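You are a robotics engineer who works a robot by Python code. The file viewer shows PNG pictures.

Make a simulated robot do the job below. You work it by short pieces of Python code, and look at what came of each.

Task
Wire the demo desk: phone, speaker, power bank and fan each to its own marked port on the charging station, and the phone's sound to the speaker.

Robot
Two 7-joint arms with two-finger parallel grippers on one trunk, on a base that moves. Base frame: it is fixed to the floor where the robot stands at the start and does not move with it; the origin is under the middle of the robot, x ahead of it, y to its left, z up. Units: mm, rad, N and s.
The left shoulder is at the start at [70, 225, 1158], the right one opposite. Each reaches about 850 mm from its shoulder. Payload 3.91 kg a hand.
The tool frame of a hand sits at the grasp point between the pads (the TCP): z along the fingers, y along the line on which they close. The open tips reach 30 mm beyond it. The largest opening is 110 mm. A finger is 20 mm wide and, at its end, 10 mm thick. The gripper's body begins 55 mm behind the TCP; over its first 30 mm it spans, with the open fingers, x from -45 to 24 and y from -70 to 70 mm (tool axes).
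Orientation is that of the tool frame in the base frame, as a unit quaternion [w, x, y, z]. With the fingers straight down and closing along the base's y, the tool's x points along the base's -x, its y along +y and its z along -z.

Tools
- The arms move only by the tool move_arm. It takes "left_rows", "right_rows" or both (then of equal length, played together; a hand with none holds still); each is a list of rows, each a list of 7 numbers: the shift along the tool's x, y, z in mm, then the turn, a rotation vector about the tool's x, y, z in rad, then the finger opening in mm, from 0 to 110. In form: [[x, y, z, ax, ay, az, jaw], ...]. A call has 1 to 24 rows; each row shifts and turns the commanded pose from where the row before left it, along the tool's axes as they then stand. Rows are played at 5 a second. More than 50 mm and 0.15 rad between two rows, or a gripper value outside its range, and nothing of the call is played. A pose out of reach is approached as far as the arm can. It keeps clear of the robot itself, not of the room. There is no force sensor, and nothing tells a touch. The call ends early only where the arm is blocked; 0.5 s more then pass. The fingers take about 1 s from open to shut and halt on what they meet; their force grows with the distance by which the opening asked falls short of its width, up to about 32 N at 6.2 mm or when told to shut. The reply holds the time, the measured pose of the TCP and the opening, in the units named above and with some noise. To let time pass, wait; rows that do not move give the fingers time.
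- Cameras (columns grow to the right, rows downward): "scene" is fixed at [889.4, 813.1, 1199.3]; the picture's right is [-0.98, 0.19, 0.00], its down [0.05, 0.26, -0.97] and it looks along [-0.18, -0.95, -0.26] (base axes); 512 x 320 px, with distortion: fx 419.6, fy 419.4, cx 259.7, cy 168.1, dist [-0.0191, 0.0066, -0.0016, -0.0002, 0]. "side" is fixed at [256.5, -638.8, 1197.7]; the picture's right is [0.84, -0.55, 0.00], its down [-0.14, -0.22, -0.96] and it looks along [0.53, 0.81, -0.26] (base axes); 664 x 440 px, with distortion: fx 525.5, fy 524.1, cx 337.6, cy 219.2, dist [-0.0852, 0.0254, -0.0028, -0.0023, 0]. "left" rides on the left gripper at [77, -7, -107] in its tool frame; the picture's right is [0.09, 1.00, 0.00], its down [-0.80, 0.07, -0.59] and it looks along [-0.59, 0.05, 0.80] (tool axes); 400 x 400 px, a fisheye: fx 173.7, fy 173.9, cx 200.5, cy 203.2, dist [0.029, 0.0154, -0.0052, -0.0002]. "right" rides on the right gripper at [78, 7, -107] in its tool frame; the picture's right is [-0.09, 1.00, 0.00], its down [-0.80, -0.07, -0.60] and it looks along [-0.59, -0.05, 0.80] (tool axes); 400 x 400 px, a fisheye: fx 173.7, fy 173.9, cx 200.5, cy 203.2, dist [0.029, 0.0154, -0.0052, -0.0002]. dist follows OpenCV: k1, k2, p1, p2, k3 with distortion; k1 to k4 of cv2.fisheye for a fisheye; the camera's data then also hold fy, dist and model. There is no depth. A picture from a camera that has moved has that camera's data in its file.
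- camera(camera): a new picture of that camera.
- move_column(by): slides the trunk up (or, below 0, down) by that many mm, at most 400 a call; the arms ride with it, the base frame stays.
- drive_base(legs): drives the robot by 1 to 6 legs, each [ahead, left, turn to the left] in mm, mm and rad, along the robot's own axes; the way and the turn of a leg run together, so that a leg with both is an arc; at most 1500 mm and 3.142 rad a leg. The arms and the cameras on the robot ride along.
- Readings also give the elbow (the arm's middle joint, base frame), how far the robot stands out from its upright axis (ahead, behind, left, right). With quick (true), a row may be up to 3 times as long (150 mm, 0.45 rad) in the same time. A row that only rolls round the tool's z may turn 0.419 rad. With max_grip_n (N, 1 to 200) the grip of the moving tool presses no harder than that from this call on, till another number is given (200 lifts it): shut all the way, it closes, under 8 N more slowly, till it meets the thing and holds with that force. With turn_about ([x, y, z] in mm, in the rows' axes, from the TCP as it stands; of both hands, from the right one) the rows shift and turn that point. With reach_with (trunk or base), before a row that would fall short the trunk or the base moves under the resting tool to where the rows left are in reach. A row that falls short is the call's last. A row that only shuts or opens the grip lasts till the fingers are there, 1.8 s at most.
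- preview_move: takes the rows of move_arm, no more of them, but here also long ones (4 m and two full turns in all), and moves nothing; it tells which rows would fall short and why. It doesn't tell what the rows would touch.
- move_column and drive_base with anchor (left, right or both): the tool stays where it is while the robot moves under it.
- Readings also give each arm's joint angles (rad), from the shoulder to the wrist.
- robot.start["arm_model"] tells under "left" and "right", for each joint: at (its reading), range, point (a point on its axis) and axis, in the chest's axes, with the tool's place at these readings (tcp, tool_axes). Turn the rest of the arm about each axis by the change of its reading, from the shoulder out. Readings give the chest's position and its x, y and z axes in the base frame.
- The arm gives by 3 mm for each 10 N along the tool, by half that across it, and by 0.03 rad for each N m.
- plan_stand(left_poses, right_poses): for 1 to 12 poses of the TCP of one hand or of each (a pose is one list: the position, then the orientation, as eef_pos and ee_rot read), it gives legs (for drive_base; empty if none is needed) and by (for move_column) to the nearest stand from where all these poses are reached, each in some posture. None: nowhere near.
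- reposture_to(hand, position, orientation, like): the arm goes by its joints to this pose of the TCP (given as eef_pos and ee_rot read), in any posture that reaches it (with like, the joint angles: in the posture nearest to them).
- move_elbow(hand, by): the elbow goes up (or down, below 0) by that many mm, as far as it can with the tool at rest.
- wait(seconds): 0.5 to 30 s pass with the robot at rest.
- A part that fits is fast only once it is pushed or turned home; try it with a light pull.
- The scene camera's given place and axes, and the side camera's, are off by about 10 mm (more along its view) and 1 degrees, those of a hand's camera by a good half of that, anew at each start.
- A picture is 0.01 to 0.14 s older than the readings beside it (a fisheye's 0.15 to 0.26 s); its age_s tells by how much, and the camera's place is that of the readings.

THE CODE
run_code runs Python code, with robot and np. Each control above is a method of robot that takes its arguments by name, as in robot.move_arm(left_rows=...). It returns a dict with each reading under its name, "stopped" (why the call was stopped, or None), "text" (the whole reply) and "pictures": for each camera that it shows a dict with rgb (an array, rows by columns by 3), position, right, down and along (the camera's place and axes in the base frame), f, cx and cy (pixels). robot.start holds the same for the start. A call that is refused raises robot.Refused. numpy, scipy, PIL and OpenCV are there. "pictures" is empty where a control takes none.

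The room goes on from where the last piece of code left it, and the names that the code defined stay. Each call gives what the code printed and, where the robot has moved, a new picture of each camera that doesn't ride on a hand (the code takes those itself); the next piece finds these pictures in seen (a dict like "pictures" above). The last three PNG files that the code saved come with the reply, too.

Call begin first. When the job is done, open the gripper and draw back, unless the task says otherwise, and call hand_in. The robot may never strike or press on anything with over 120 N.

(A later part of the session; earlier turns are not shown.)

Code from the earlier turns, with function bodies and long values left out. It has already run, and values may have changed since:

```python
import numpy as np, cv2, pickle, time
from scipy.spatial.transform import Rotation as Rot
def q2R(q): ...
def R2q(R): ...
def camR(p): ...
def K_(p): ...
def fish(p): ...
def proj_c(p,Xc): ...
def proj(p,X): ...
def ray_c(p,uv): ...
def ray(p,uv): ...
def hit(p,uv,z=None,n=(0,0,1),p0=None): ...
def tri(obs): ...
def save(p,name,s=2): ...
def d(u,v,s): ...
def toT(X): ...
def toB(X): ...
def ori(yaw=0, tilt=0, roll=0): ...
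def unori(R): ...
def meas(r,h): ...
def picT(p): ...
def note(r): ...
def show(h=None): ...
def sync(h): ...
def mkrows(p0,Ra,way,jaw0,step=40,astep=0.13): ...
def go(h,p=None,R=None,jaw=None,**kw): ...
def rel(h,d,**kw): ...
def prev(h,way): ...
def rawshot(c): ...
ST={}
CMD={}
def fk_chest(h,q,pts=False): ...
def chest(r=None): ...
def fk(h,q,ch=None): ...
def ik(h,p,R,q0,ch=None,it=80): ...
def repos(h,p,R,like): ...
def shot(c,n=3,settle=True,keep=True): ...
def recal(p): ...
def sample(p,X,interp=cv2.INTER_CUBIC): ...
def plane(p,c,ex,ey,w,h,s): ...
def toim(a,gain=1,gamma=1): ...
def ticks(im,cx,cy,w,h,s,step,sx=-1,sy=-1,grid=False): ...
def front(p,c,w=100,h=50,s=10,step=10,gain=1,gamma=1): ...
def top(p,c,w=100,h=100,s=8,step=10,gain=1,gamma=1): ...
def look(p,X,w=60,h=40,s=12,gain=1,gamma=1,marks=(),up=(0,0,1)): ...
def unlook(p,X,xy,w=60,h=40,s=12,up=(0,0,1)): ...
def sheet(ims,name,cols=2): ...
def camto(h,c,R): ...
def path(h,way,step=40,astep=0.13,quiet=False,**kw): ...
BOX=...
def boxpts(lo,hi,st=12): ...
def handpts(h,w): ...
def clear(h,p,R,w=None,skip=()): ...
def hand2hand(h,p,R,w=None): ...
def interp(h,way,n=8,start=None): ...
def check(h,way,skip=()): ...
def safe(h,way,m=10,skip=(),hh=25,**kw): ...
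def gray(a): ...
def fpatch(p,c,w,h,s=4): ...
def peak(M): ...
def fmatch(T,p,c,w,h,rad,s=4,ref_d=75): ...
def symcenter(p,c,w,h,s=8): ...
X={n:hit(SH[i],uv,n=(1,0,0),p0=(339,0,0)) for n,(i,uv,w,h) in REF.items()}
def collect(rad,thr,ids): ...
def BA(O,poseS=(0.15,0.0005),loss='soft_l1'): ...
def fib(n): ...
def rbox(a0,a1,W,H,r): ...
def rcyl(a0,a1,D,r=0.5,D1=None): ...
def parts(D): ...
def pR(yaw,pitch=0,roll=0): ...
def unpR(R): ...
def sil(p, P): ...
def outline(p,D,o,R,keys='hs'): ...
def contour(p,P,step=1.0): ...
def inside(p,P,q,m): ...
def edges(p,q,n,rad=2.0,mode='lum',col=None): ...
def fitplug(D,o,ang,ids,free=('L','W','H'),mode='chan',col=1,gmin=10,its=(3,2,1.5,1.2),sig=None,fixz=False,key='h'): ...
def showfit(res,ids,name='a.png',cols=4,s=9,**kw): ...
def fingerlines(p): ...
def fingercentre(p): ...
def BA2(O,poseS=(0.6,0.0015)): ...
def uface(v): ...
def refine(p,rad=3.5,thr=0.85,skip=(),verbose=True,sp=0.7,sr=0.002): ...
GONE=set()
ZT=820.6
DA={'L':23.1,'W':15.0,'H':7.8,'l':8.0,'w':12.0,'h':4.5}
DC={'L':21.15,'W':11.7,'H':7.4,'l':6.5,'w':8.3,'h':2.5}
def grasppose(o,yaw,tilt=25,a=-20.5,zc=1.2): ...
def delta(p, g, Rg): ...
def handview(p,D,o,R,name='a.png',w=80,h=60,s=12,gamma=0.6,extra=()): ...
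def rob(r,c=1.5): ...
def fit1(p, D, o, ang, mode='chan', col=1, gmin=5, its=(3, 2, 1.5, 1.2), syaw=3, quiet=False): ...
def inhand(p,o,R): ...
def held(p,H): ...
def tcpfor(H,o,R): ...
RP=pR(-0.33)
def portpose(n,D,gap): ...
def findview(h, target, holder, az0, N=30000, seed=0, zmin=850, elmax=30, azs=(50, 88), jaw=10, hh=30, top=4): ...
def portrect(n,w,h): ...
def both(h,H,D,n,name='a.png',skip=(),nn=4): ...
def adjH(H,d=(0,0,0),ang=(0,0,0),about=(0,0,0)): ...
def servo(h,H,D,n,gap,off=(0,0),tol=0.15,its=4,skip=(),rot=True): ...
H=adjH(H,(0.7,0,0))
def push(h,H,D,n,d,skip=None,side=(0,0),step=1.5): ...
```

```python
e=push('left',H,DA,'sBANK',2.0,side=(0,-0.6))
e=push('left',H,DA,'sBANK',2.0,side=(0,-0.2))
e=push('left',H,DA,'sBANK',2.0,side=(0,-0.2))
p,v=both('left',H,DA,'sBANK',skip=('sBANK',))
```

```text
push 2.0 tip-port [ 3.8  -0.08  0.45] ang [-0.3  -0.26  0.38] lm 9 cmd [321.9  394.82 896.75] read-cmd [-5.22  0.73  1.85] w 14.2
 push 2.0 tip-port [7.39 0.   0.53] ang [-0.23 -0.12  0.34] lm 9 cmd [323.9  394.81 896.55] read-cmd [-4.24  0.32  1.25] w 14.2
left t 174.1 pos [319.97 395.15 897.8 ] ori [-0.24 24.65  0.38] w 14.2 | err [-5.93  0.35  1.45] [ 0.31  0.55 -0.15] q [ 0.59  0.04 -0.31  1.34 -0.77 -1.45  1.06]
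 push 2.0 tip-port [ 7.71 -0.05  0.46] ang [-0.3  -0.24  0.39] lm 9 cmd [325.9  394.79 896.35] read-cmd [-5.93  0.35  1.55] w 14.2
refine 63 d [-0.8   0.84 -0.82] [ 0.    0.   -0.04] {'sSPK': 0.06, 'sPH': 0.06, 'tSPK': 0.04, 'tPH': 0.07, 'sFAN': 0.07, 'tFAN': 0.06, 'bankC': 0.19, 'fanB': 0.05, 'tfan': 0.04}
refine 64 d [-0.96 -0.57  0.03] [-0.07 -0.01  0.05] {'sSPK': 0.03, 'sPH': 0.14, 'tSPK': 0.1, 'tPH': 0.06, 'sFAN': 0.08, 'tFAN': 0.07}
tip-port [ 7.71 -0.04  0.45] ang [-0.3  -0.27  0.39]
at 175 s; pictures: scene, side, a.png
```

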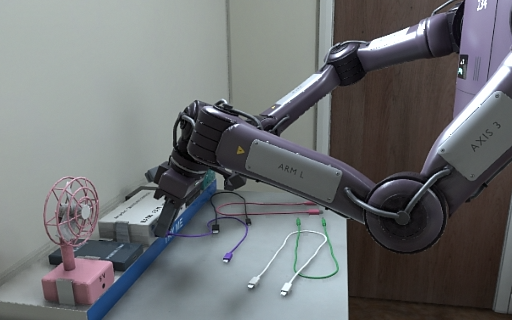

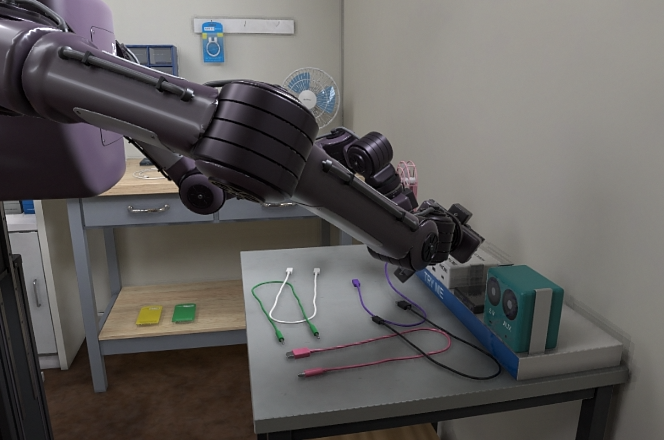

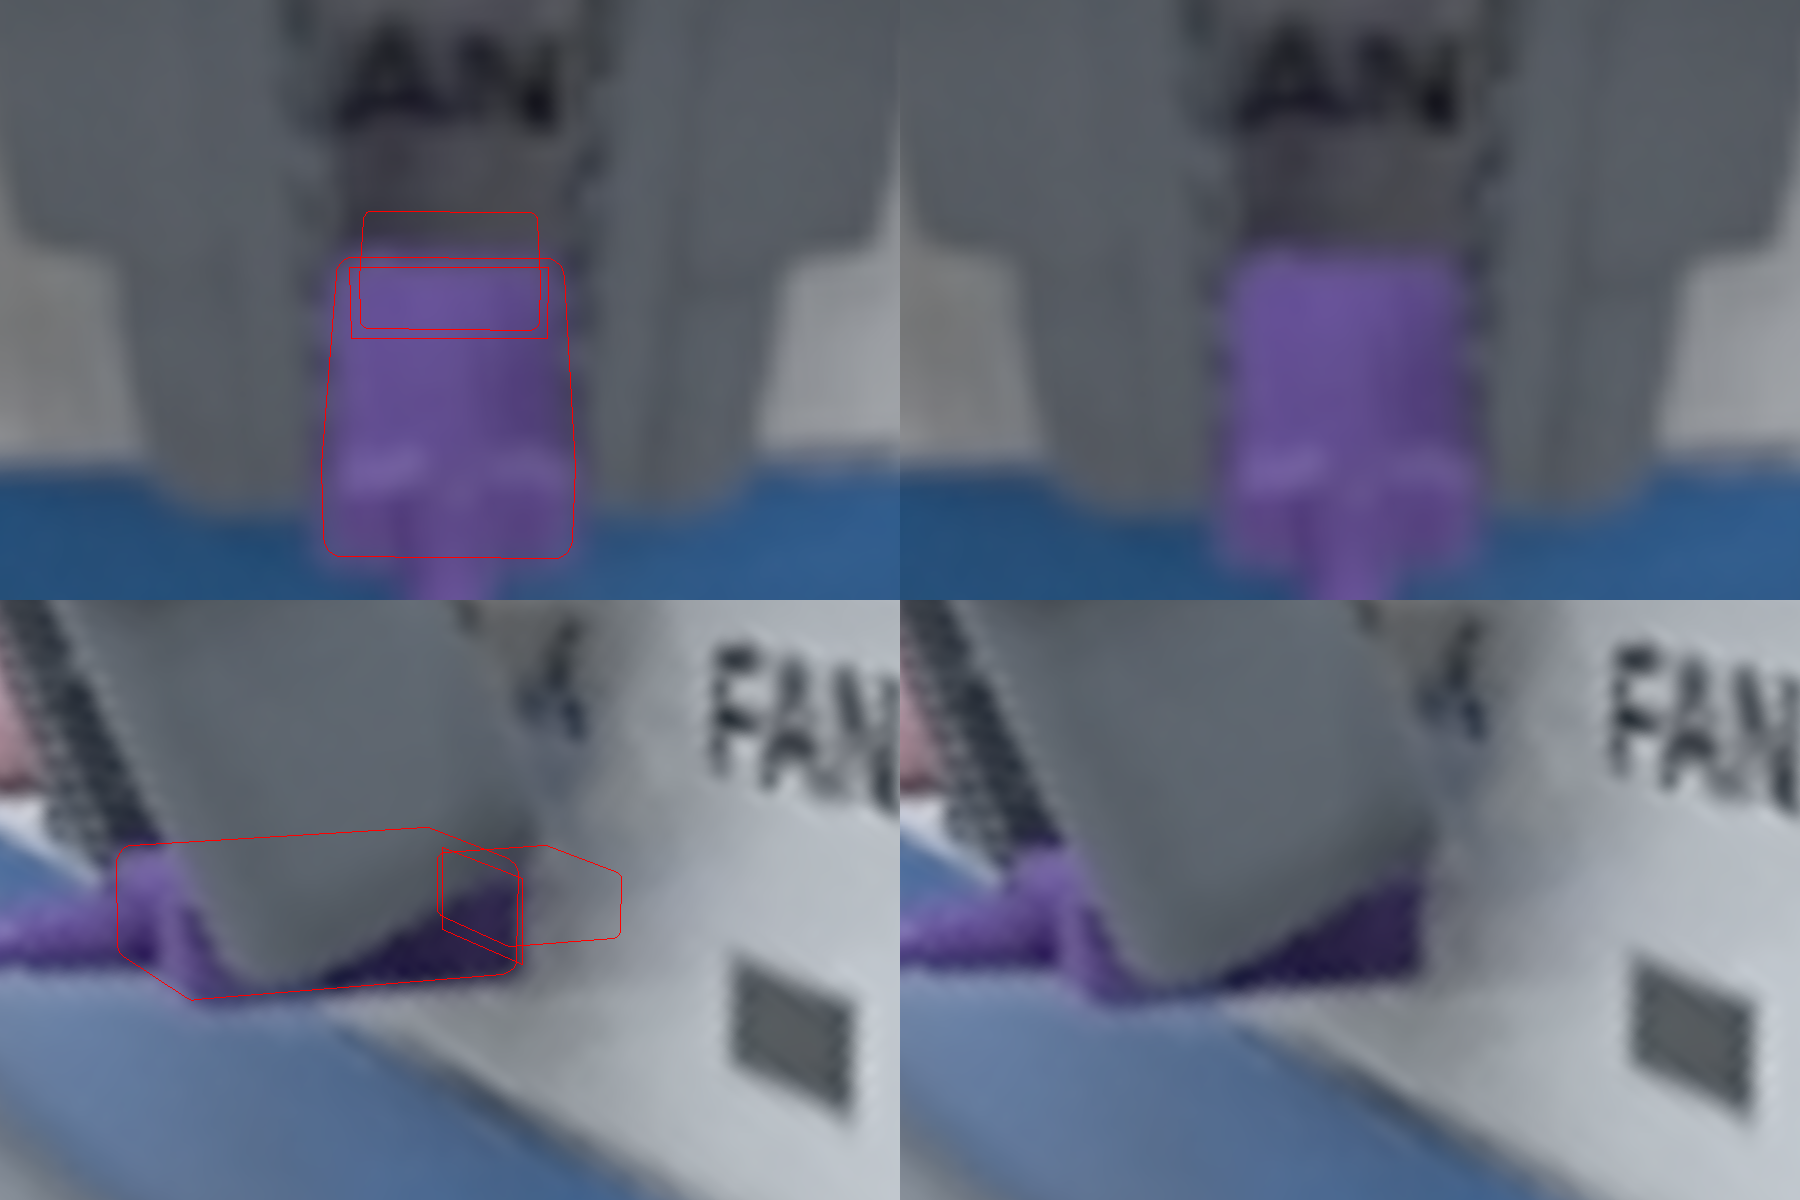

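```python
e=push('left',H,DA,'sBANK',1.2,side=(0,-0.3))
e=push('left',H,DA,'sBANK',-5.5,side=(0,1.6))
e=push('left',H,DA,'sBANK',-1.2,side=(0,0.2))
e=push('left',H,DA,'sBANK',-1.0,side=(0,0.2))
```

```text
left t 175.5 pos [320.15 395.22 897.8 ] ori [-0.24 24.65  0.38] w 14.2 | err [-6.94  0.43  1.75] [ 0.31  0.55 -0.15] q [ 0.6   0.04 -0.3   1.33 -0.77 -1.45  1.05]
 push 1.2 tip-port [7.75 0.   0.28] ang [-0.34 -0.51  0.42] lm 9 cmd [327.1  394.79 896.05] read-cmd [-6.9   0.34  1.75] w 14.2
 push -5.5 tip-port [7.78 0.02 0.35] ang [-0.26  0.29  0.2 ] lm 9 cmd [321.6  394.82 897.65] read-cmd [-1.8   0.48 -0.15] w 14.2
 push -1.2 tip-port [7.75 0.02 0.34] ang [-0.22  0.42  0.17] lm 9 cmd [320.4  394.83 897.85] read-cmd [-0.78  0.39 -0.45] w 14.2
 push -1.0 tip-port [7.7  0.03 0.34] ang [-0.18  0.43  0.16] lm 9 cmd [319.4  394.83 898.05] read-cmd [ 0.22  0.39 -0.65] w 14.2
at 179 s; pictures: scene, side
```

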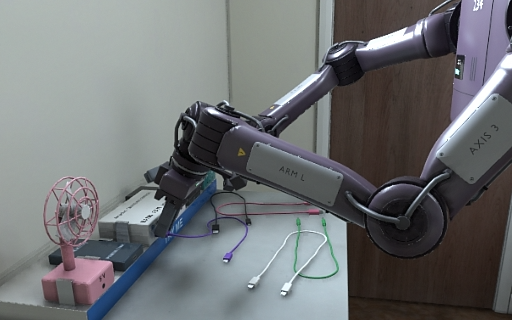

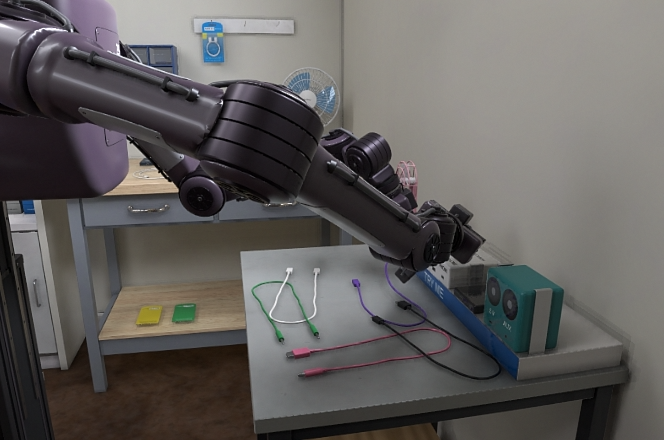

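```python
def release(h,w,up=45):
    go(h,jaw=w,quiet=True); note(robot.wait(seconds=0.5))
    p,R=CMD[h]; path(h,[(p+[-2,0,12],R,w,6),(p+[-20,0,up],R,w,15)],quiet=True)
rel('left',[1.8,0,-0.2],quiet=True)
release('left',27)
GONE.add('sBANK'); SEAT={'sBANK':DA}
def seatview(ps,n,D,name='a.png'):
    o,R=portpose(n,D,-D['l']); ims=[]
    for q in ps: ims+=[look(q,o-R[:,0]*8,w=60,h=40,s=15,gamma=0.7,marks=outline(q,D,o,R,'h')),look(q,o-R[:,0]*8,w=60,h=40,s=15,gamma=0.7)]
    sheet(ims,name)
p=refine(shot('left'));v=refine(shot('right',settle=False))
seatview([p,v],'sBANK',DA)
top(p,[220,360,824],w=300,h=240,s=4,step=20).save('b.png')
```

```text
refine 69 d [-0.28  0.55 -0.85] [-0.05  0.03 -0.02] {'sSPK': 0.04, 'sPH': 0.1, 'tSPK': 0.15, 'sFAN': 0.05, 'fanB': 0.08, 'tfan': 0.04}
refine 70 d [-0.31 -0.35  1.19] [-0.08 -0.01  0.05] {'sSPK': 0.01, 'sPH': 0.14, 'tSPK': 0.09, 'tPH': 0.07, 'sFAN': 0.03, 'tFAN': 0.04}
at 183 s; pictures: scene, side, a.png, b.png
```

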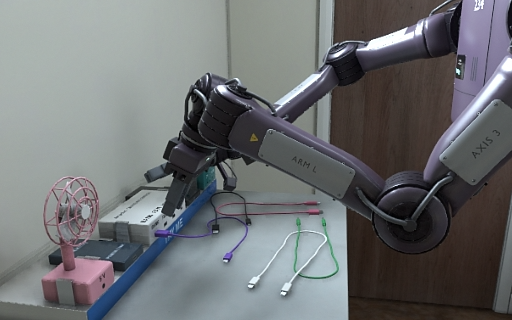

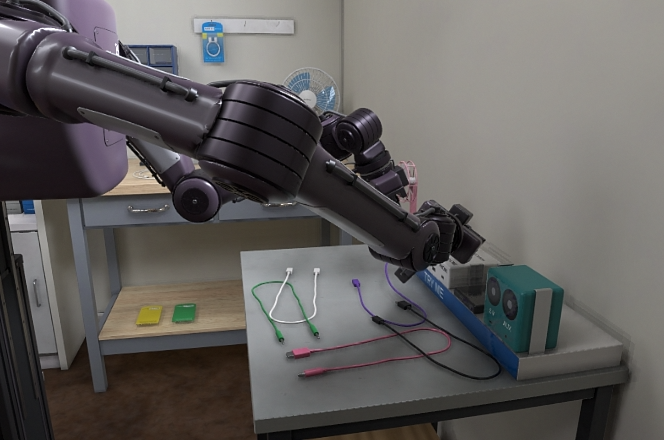

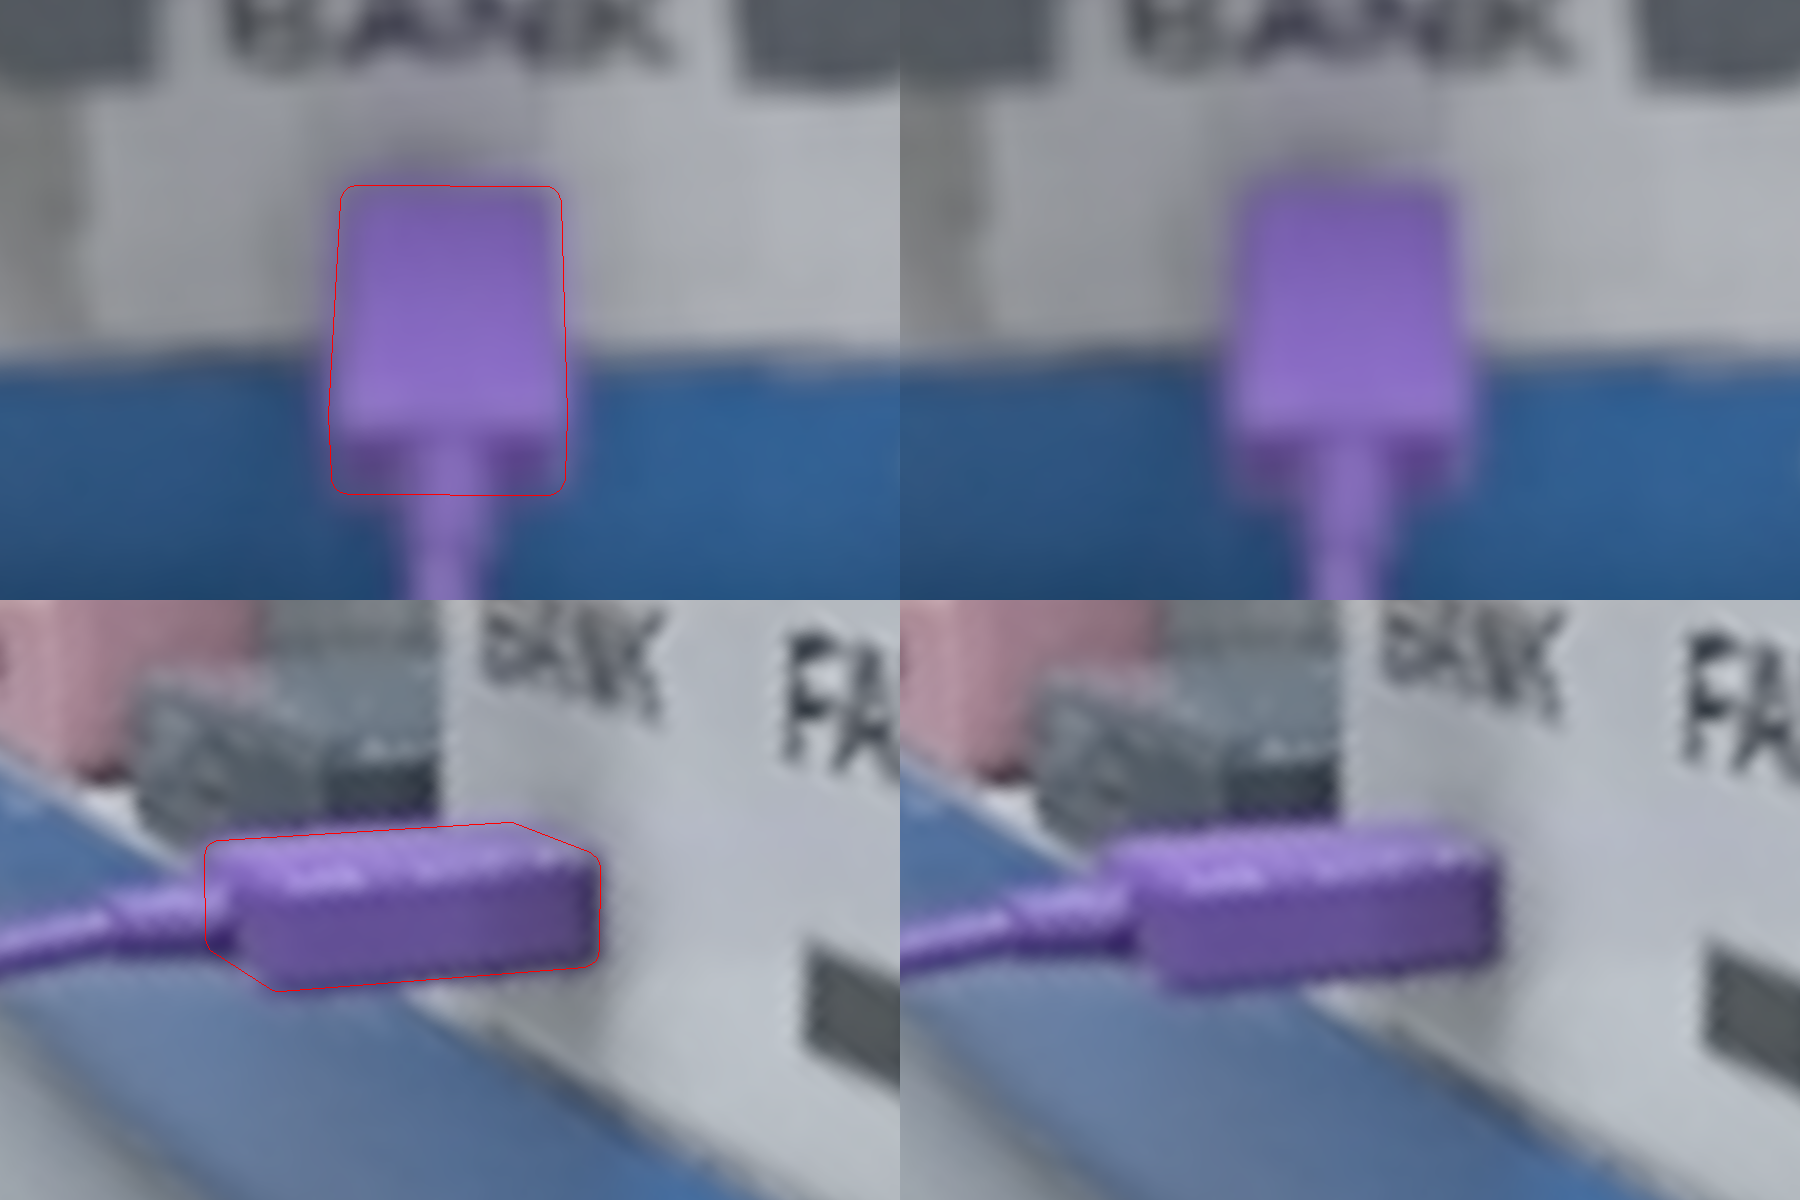

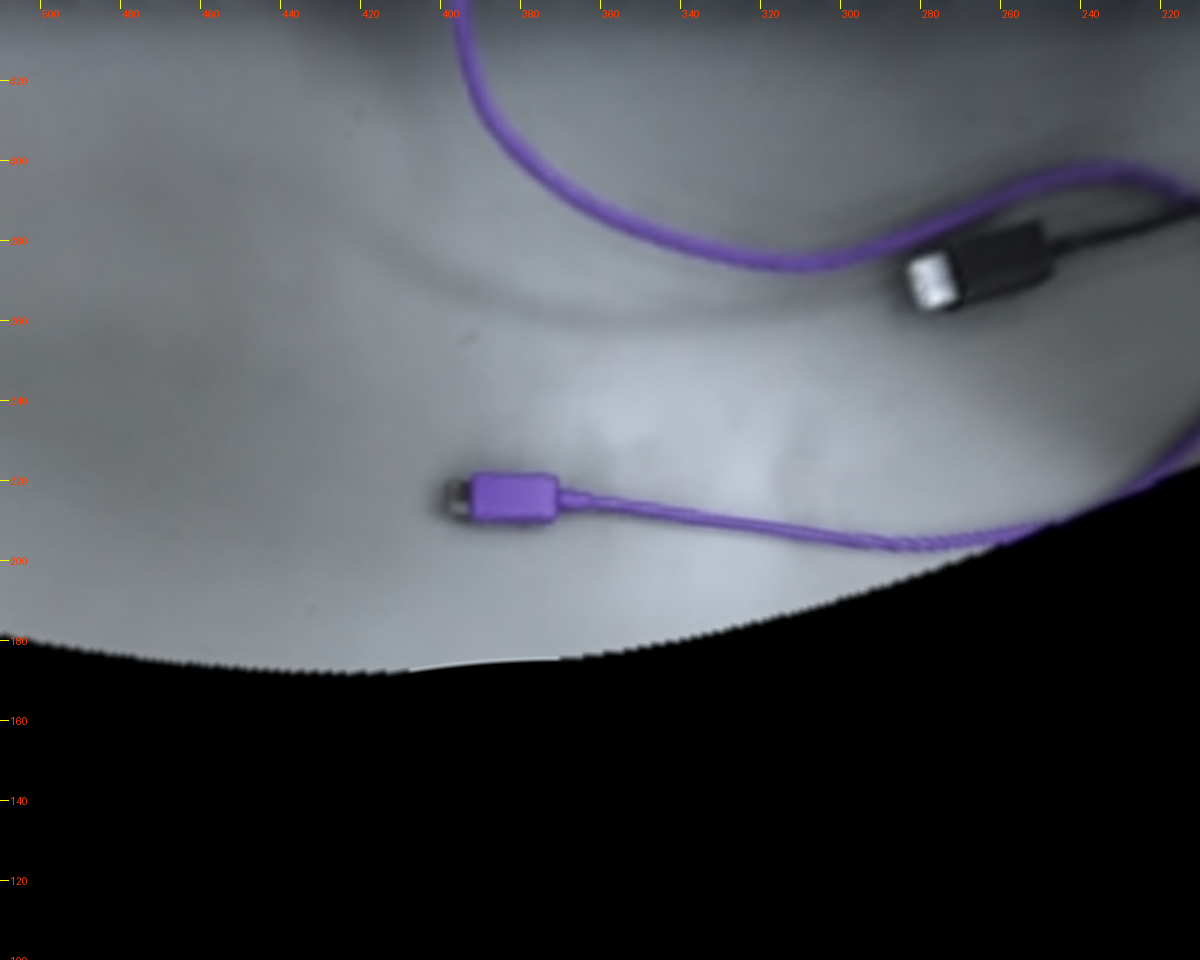

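```python
lib12 = r'''
def addseat(n,D):
    GONE.add(n); SEAT[n]=D; x=X[n]; BOX['plug_'+n]=([x[0]-D['L']-25,x[1]-D['W']/2,x[2]-8],[x[0],x[1]+D['W']/2,x[2]+5])
def approach(h,D,o,yaw,tilt=25,a=-20.5,hgt=10,zc=1.2,**fk_):
    # hand is above the plug; two looks, ends hgt above the grasp
    o=np.array(o,float)
    p=refine(shot(h)); o,R=fit1(p,D,o,(yaw,0,0),**fk_); yaw=unpR(R)[0]
    g,Rg=grasppose(o,yaw,tilt,a,zc); c,_=delta(p,g+[0,0,hgt],Rg); go(h,c,Rg,step=15,quiet=True)
    p=refine(shot(h)); o,R=fit1(p,D,o,(yaw,0,0),**fk_)
    handview(p,D,o,R,extra=fingerlines(p)); print('tcp',p['tcp'][0],unori(p['tcp'][1]),'want',grasppose(o,yaw,tilt,a,zc)[0])
    return p,o,unpR(R)[0]
def grab(h,D,p,o,yaw,tilt=25,a=-20.5,zc=1.2,lift=25,turn=False,**fk_):
    g,Rg=grasppose(o,yaw,tilt,a,zc); c,_=delta(p,g,Rg); go(h,c,Rg if turn else None,step=4,quiet=True)
    p1=refine(shot(h)); o1,R1=fit1(p1,D,o,(yaw,0,0),**fk_); H=inhand(p1,o1,R1); print('tcp',p1['tcp'][0],unori(p1['tcp'][1]),'inhand',H[0])
    t=unori(p1['tcp'][1])[1]; H=(H[0]*[1,0,1],ori(0,t).T)
    go(h,jaw=0,quiet=True); p2=shot(h); print('w',p2['w'])
    rel(h,[0,0,lift],step=8,quiet=True); p3=shot(h); print('w',p3['w'])
    sheet([look(q,held(q,H)[0],w=50,h=50,s=12,gamma=0.6,marks=outline(q,D,*held(q,H))) for q in(p1,p2,p3)],'a.png',3)
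    return H
'''
open('/workdir/lib12.py','w').write(lib12); exec(lib12)
addseat('sBANK',DA)
o,R=fit1(p,DC,np.array([215.5,392,ZT+3.7]),(90,0,0))
safe('right',[([280,170,1030],ori(30,70,15)),([170,20,1060],ori(0,40))],quiet=True)
g,Rg=grasppose(o,unpR(R)[0],a=-20)
safe('left',[([250,390,950],ori(40,25),26),(g+[0,0,40],Rg)])
p,o,yaw=approach('left',DC,o,unpR(R)[0],a=-20)
```

```text
fit1 [215.09 392.84  89.55   0.48] n 88 med 0.17
Traceback (most recent call last):
  File "code39", line 27, in <module>
    safe('left',[([250,390,950],ori(40,25),26),(g+[0,0,40],Rg)])
    ~~~~^^^^^^^^^^^^^^^^^^^^^^^^^^^^^^^^^^^^^^^^^^^^^^^^^^^^^^^^
RuntimeError: left hand would fall short: row 2 (row 2: joint 6 at its end (1 is at the shoulder); short by 30.0 mm and 0.401 rad; another posture of the arm reaches the last pose; with reach_with the robot looks for a place from which the rows are in reach)
at 186 s; pictures: scene, side
```

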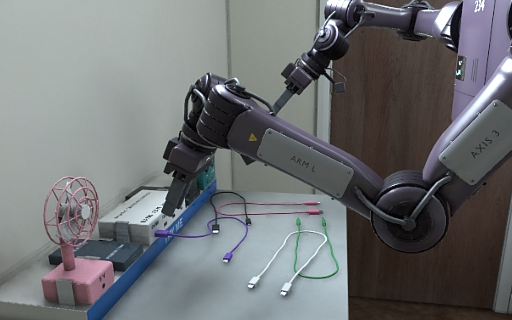

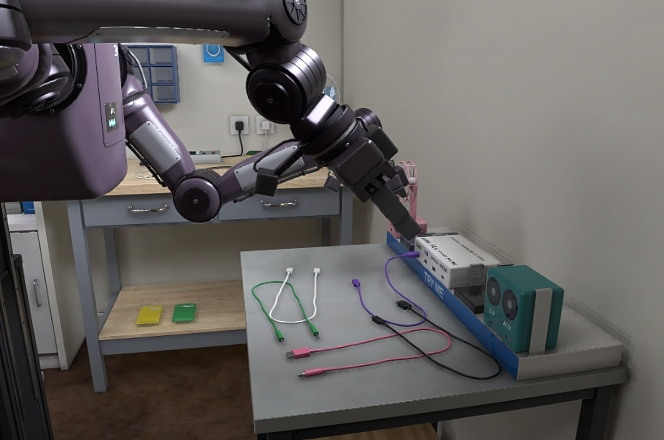

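```python
safe('left',[([260,400,960],ori(10,25),26)])
r=note(robot.move_elbow(hand='left',by=130)); print(r['stopped']); show('left'); print(toT(r['left_elbow']))
print(prev('left',[([250,390,950],ori(40,25),26),(g+[0,0,40],Rg),(g,Rg)]))
q=r['left_joint angles']
for pp_,RR_,w in interp('left',[([250,390,950],ori(40,25),26),(g+[0,0,40],Rg),(g,Rg)],3):
    q,e,m,el=ik('left',pp_,RR_,q);print(q,round(e,1),round(m,2),el)
```

```text
left t 187.8 pos [260.02 402.31 960.2 ] ori [ 9.95 24.71  0.29] w 26.2 | err [0.02 2.31 0.2 ] [ 0.24  0.33 -0.04] q [ 0.45 -0.1  -0.18  1.69 -0.81 -1.8   1.13]
None
left t 188.6 pos [260.08 401.9  960.  ] ori [ 9.96 24.83  0.3 ] w 26.2 | err [ 0.08  1.9  -0.  ] [ 0.27  0.22 -0.04] q [ 0.47 -0.17 -0.09  1.64 -1.07 -1.85  1.31]
[-95.   478.02 973.8 ]
left hand would fall short: row 2 (row 2: joint 6 at its end (1 is at the shoulder); short by 31.0 mm and 0.401 rad; another posture of the arm reaches the last pose; with reach_with the robot looks for a place from which the rows are in reach)
[ 0.49  0.09 -0.5   1.7  -0.06 -1.79  0.87] 0.0 0.21 [-90.19 547.62 972.78]
[ 0.56  0.14 -0.65  1.66  0.16 -1.85  0.94] 0.0 0.16 [-74.21 560.35 984.42]
[ 0.61  0.14 -0.72  1.61  0.2  -1.9   1.12] 0.0 0.11 [-62.75 560.3  992.86]
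[ 0.64  0.12 -0.79  1.53  0.2  -1.97  1.43] 0.0 0.03 [-55.19 552.46 998.04]
[ 0.66  0.07 -0.82  1.43  0.22 -2.01  1.7 ] 15.4 0.0 [ -51.21  538.33 1000.46]
[ 0.67  0.02 -0.82  1.32  0.26 -2.01  1.94] 40.3 0.0 [ -49.76  522.34 1001.71]
[ 0.66  0.02 -0.83  1.3   0.29 -2.01  1.93] 25.1 0.0 [-52.1  522.1  999.72]
[ 0.65  0.02 -0.85  1.27  0.32 -2.01  1.91] 9.9 0.0 [-54.08 521.4  998.09]
[ 0.64  0.01 -0.86  1.24  0.35 -2.    1.89] 0.0 0.01 [-55.92 520.04 996.63]
at 189 s; pictures: scene, side
```

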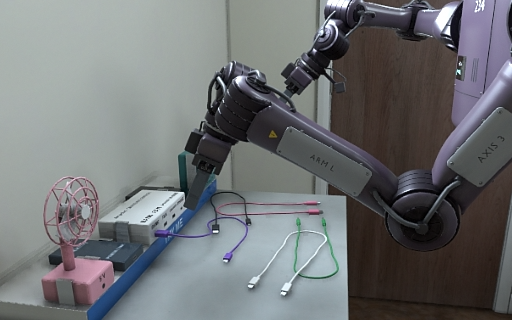

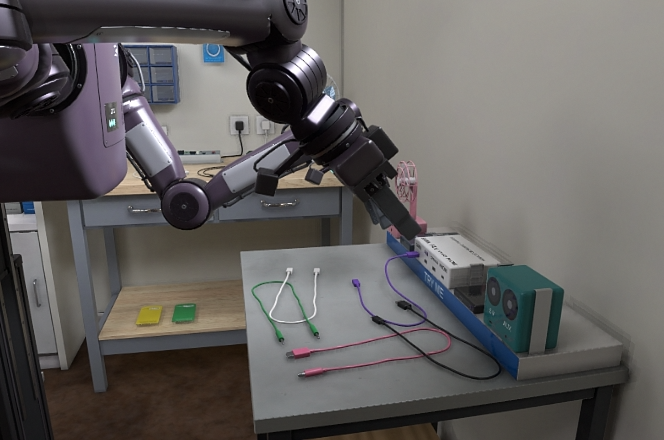

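```python
def scan(h,way,dzs=(0,50,100,150),du=(0,),dv=(0,),q0=None,start=None):
    c,Rc=chest()
    for a in du:
      for b in dv:
        for dz in dzs:
            q=q0 if q0 is not None else ST['r'][h+'_joint angles'];ms=[];es=[];zs=[]
            for pp_,RR_,w in interp(h,way,3,start):
                q,e,m,el=ik(h,pp_,RR_,q,(c+[a,b,dz],Rc),it=30);ms.append(m);es.append(e);zs.append(el[2])
            print(h,'du',a,'dv',b,'dz',dz,'err',round(max(es),1),'margins',np.round(ms[2::3],2),'min',round(min(ms),2),'elbow z',round(min(zs)))
scan('left',[([250,390,950],ori(40,25)),(g+[0,0,40],Rg),(g,Rg),([290,480,900],ori(0,25)),([325,480,892],ori(0,25))])
```

```text
left du 0 dv 0 dz 0 err 40.9 margins [0.11 0.   0.01 0.42 0.46] min 0.0 elbow z 955
left du 0 dv 0 dz 50 err 0.0 margins [0.22 0.04 0.14 0.5  0.58] min 0.04 elbow z 1004
left du 0 dv 0 dz 100 err 0.0 margins [0.34 0.17 0.3  0.61 0.66] min 0.17 elbow z 1060
left du 0 dv 0 dz 150 err 0.0 margins [0.47 0.31 0.24 0.73 0.71] min 0.24 elbow z 1118
at 189 s; pictures: none, as the robot has not moved
```

```python
def column(by):
    r=note(robot.move_column(by=by)); print(r['stopped'])
    for h in CMD: CMD[h]=(CMD[h][0]+[0,0,by],CMD[h][1])
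    show()
column(100)
safe('left',[([250,390,950],ori(40,25),26),(g+[0,0,40],Rg)])
p,o,yaw=approach('left',DC,o,unpR(R)[0],a=-20)
```

```text
None
left t 190.4 pos [ 259.5   401.99 1058.4 ] ori [10.12 24.56  0.47] w 26.2 | err [-0.5   1.99 -1.6 ] [0.39 0.52 0.13] q [ 0.47 -0.18 -0.08  1.64 -1.08 -1.86  1.31]
right t 190.4 pos [ 170.42   18.39 1156.2 ] ori [-0.03 39.94 -0.21] w 10.1 | err [ 0.42 -1.61 -3.8 ] [-0.21  0.06 -0.03] q [ 2.09  1.38 -1.94  2.3  -1.17 -0.39  2.42]
left t 193.3 pos [214.37 371.14 892.9 ] ori [89.6  25.   -0.05] w 26.2 | err [-0.53  1.91 -0.32] [-0.   -0.05  0.05] q [ 0.55 -0.05 -0.64  1.12 -0.32 -1.85  2.43]
refine 71 d [-1.78 -1.24  0.14] [ 0.03 -0.02 -0.02] {'sSPK': 0.23, 'sFAN': 0.02, 'tBANK': 0.22, 'tFAN': 0.05}
fit1 [215.51 391.95  88.52  -0.06] n 70 med 0.11
refine 72 d [-1.96 -0.98 -0.55] [ 0.04 -0.    0.01] {'sSPK': 0.13, 'sFAN': 0.03, 'tBANK': 0.17, 'tFAN': 0.04}
fit1 [215.43 392.1   87.42  -0.18] n 73 med 0.16
tcp [215.04 367.96 862.9 ] [88.48 25.32  0.42] want [214.82 368.49 853.22]
at 196 s; pictures: scene, side, a.png
```

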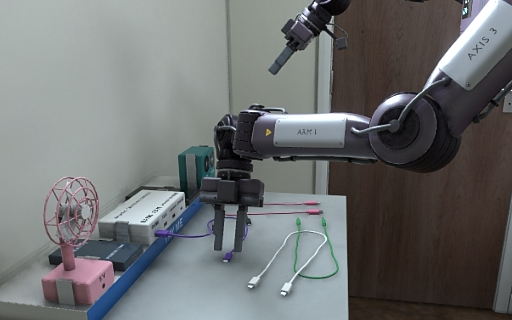

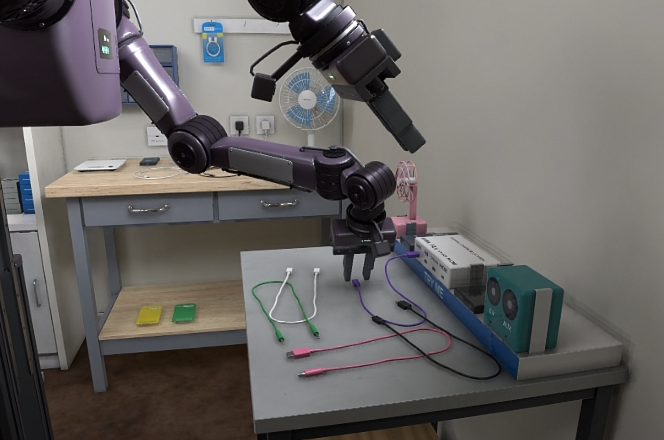

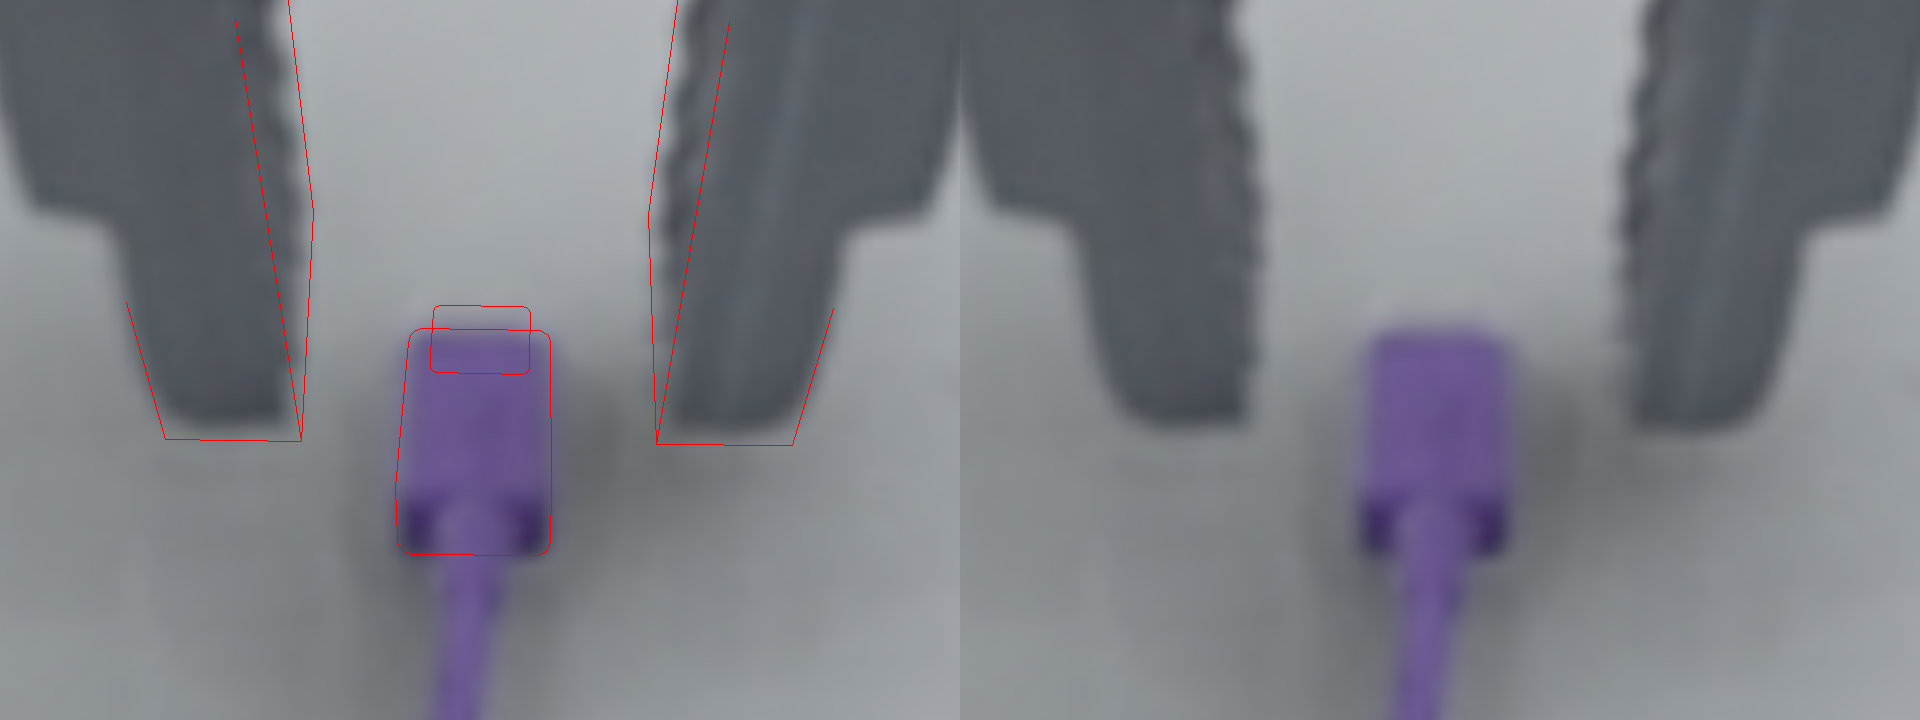

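```python
H=grab('left',DC,p,o,88.3,a=-20)
```

```text
refine 73 d [-1.02  0.24 -1.56] [-0.    0.08  0.01] {'sFAN': 0.13, 'tFAN': 0.08}
fit1 [216.66 392.48  87.58  -0.3 ] n 74 med 0.26
tcp [215.84 369.28 852.31] [88.44 25.29  0.37] inhand [-9.03 -0.37 35.25]
w 10.9
w 10.9
at 200 s; pictures: scene, side, a.png
```

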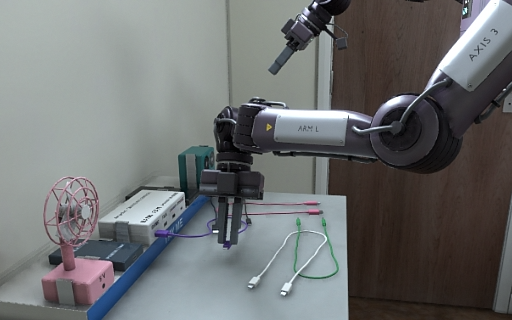

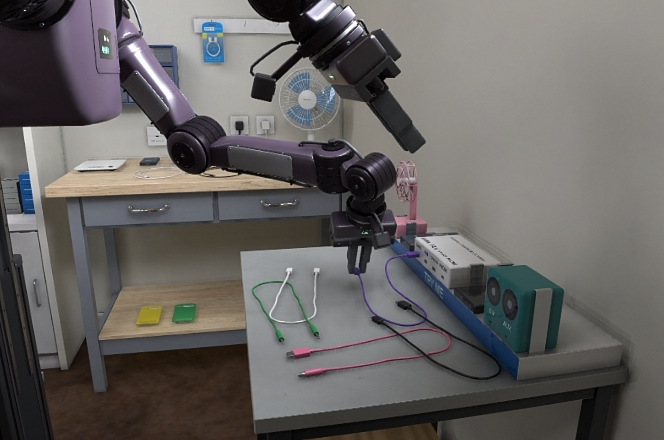

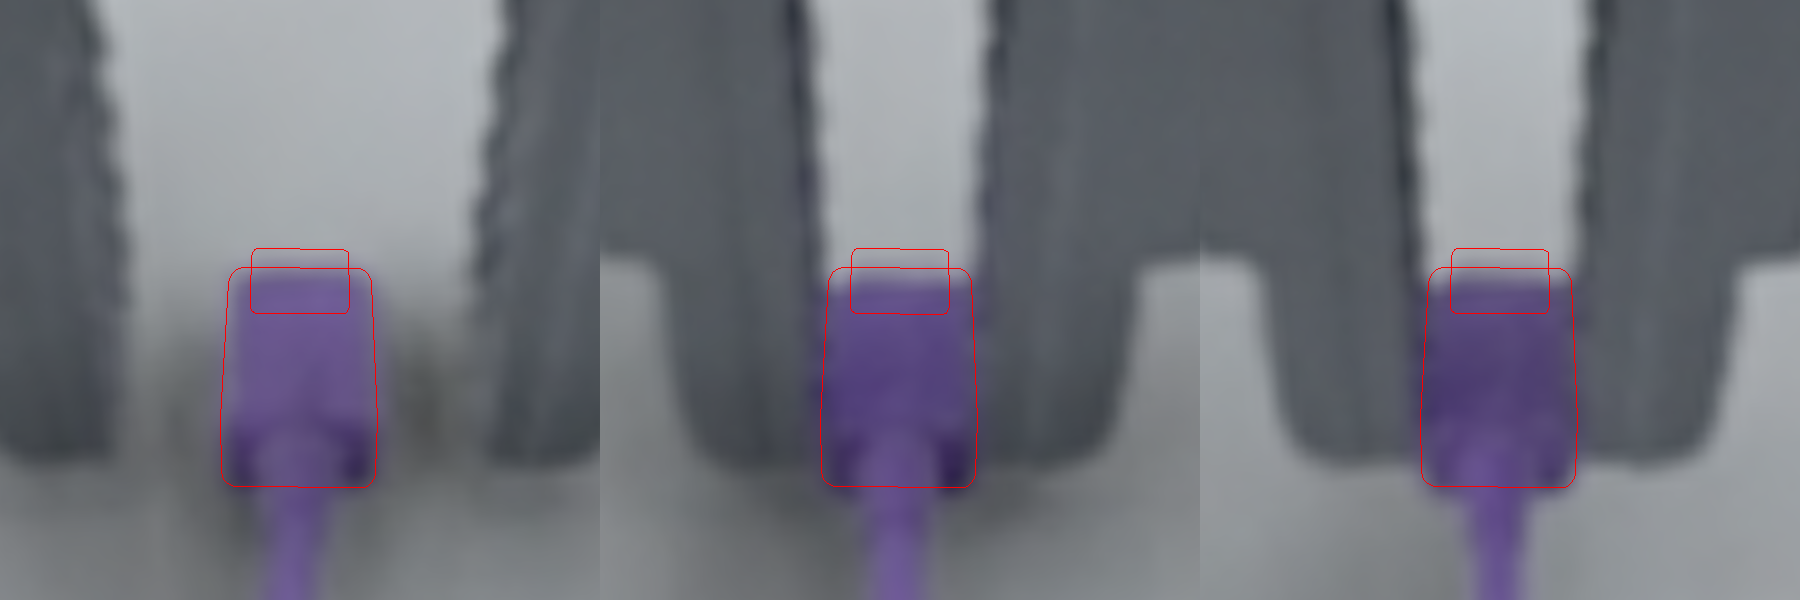

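```python
tp,tR=tcpfor(H,*portpose('bankC',DC,12)); print(tp)
safe('left',[([230,440,890],ori(60,25)),([265,480,893],ori(15,25)),(tp,tR)],step=15,astep=0.09,m=8)
Rv=ori(46,76,30); tv=np.array([373,372,960.])
safe('right',[([280,250,1040],Rv,10),(tv,Rv)],m=15,hh=25)
p,v=both('left',H,DC,'bankC')
```

```text
[303.09 479.94 892.15]
left t 204.2 pos [303.7  480.79 892.1 ] ori [-0.05 25.15  0.19] w 10.9 | err [ 0.61  0.84 -0.05] [0.2  0.14 0.28] q [ 0.66  0.46 -0.73  1.27 -0.88 -0.92  1.48]
right t 208.0 pos [374.76 370.59 957.2 ] ori [45.55 75.72 29.84] w 10.1 | err [ 1.76 -1.41 -2.8 ] [-0.29  0.06 -0.31] q [ 1.09  0.21 -1.91  0.82  0.39  0.23  1.98]
refine 76 d [-0.12 -0.76  0.55] [-0.   -0.01 -0.09] {'sSPK': 0.03, 'sPH': 0.03, 'tSPK': 0.11, 'sFAN': 0.02, 'tBANK': 0.1, 'tFAN': 0.06, 'fanB': 0.02, 'tfan': 0.02}
refine 77 d [-0.5  -2.11  0.34] [0.08 0.01 0.06] {'sSPK': 0.06, 'tSPK': 0.09, 'sFAN': 0.08, 'tBANK': 0.2, 'tFAN': 0.11}
tip-port [-12.34   1.38   0.02] ang [-0.08 -0.12  0.16]
at 208 s; pictures: scene, side, a.png
```

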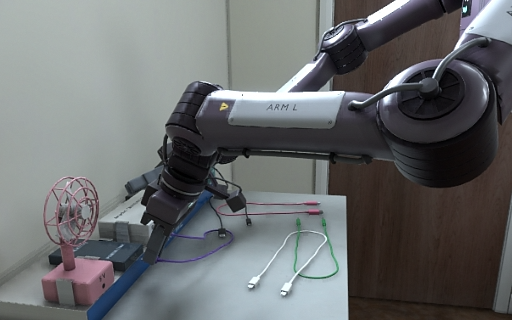

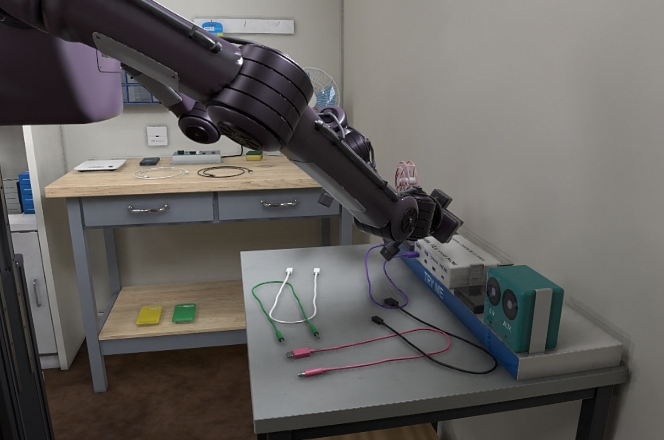

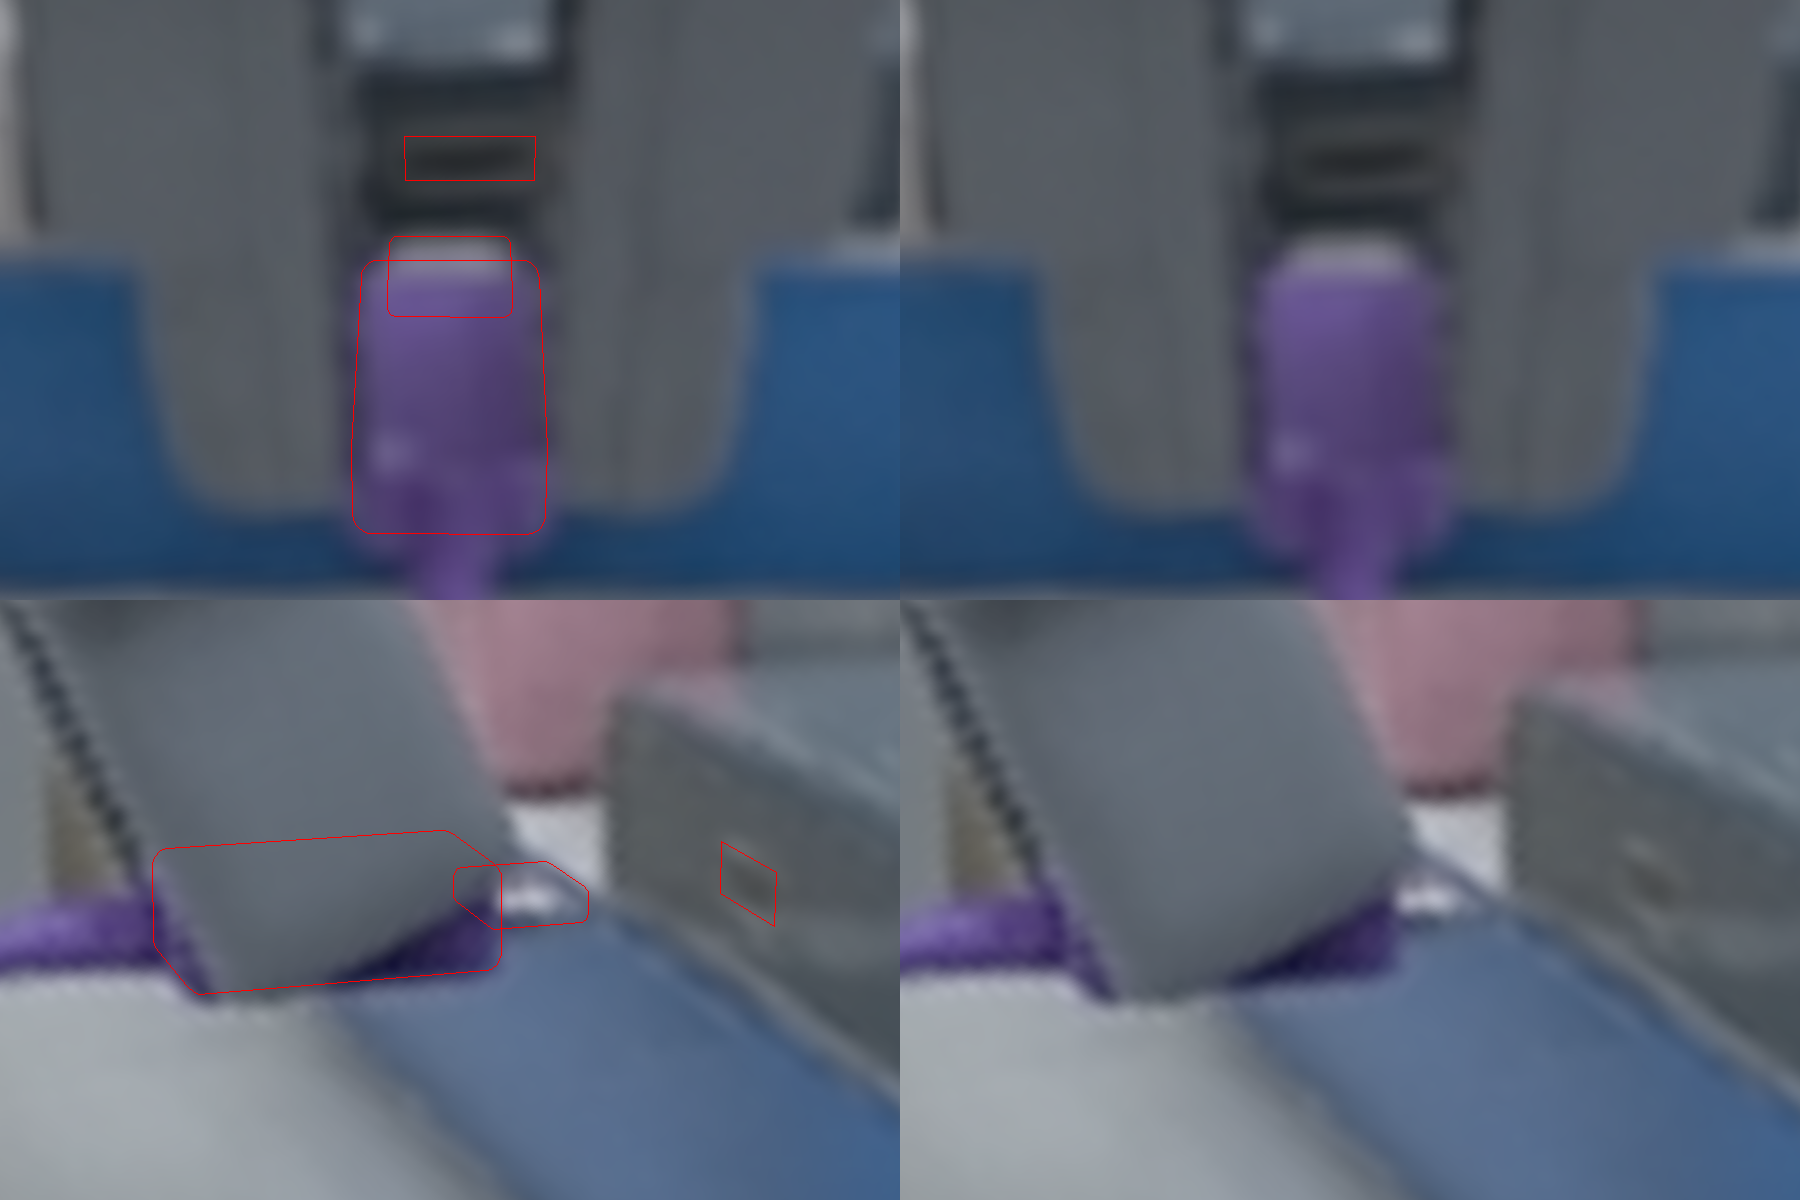

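```python
H=adjH(H,(-0.2,0,-0.5))
p=servo('left',H,DC,'bankC',2.2,off=(0,-0.1),tol=0.2,skip=('bankC',))
p,v=both('left',H,DC,'bankC',skip=('bankC',))
```

```text
tip-port [-12.55   1.35  -0.49] ang [-0.06 -0.13  0.16] lm 8 cmd [303.09 479.94 892.15]
 tip-port [-2.39 -0.95 -0.66] ang [-0.06 -0.07  0.17] lm 8 cmd [313.44 478.53 892.54]
 tip-port [-2.27  0.19  0.17] ang [-0.05 -0.09  0.17] lm 8 cmd [313.63 479.49 893.1 ]
 tip-port [-3.04  0.23 -1.04] ang [-0.07 -0.15  0.16] lm 8 cmd [313.7  479.29 892.82]
 tip-port [-1.88 -0.6   0.54] ang [-0.04 -0.13  0.18] lm 8 cmd [314.55 479.06 893.76]
refine 83 d [-0.31  0.65 -0.26] [-0.03  0.01 -0.03] {'sSPK': 0.04, 'sPH': 0.05, 'tSPK': 0.19, 'sFAN': 0.04, 'tBANK': 0.08, 'tFAN': 0.13, 'fanB': 0.04, 'tfan': 0.03}
refine 84 d [-0.74 -1.56 -0.76] [0.05 0.   0.07] {'sSPK': 0.06, 'tSPK': 0.07, 'sFAN': 0.08, 'tBANK': 0.17, 'tFAN': 0.1}
tip-port [-1.88 -0.53  0.41] ang [-0.05 -0.14  0.18]
at 215 s; pictures: scene, side, a.png
```

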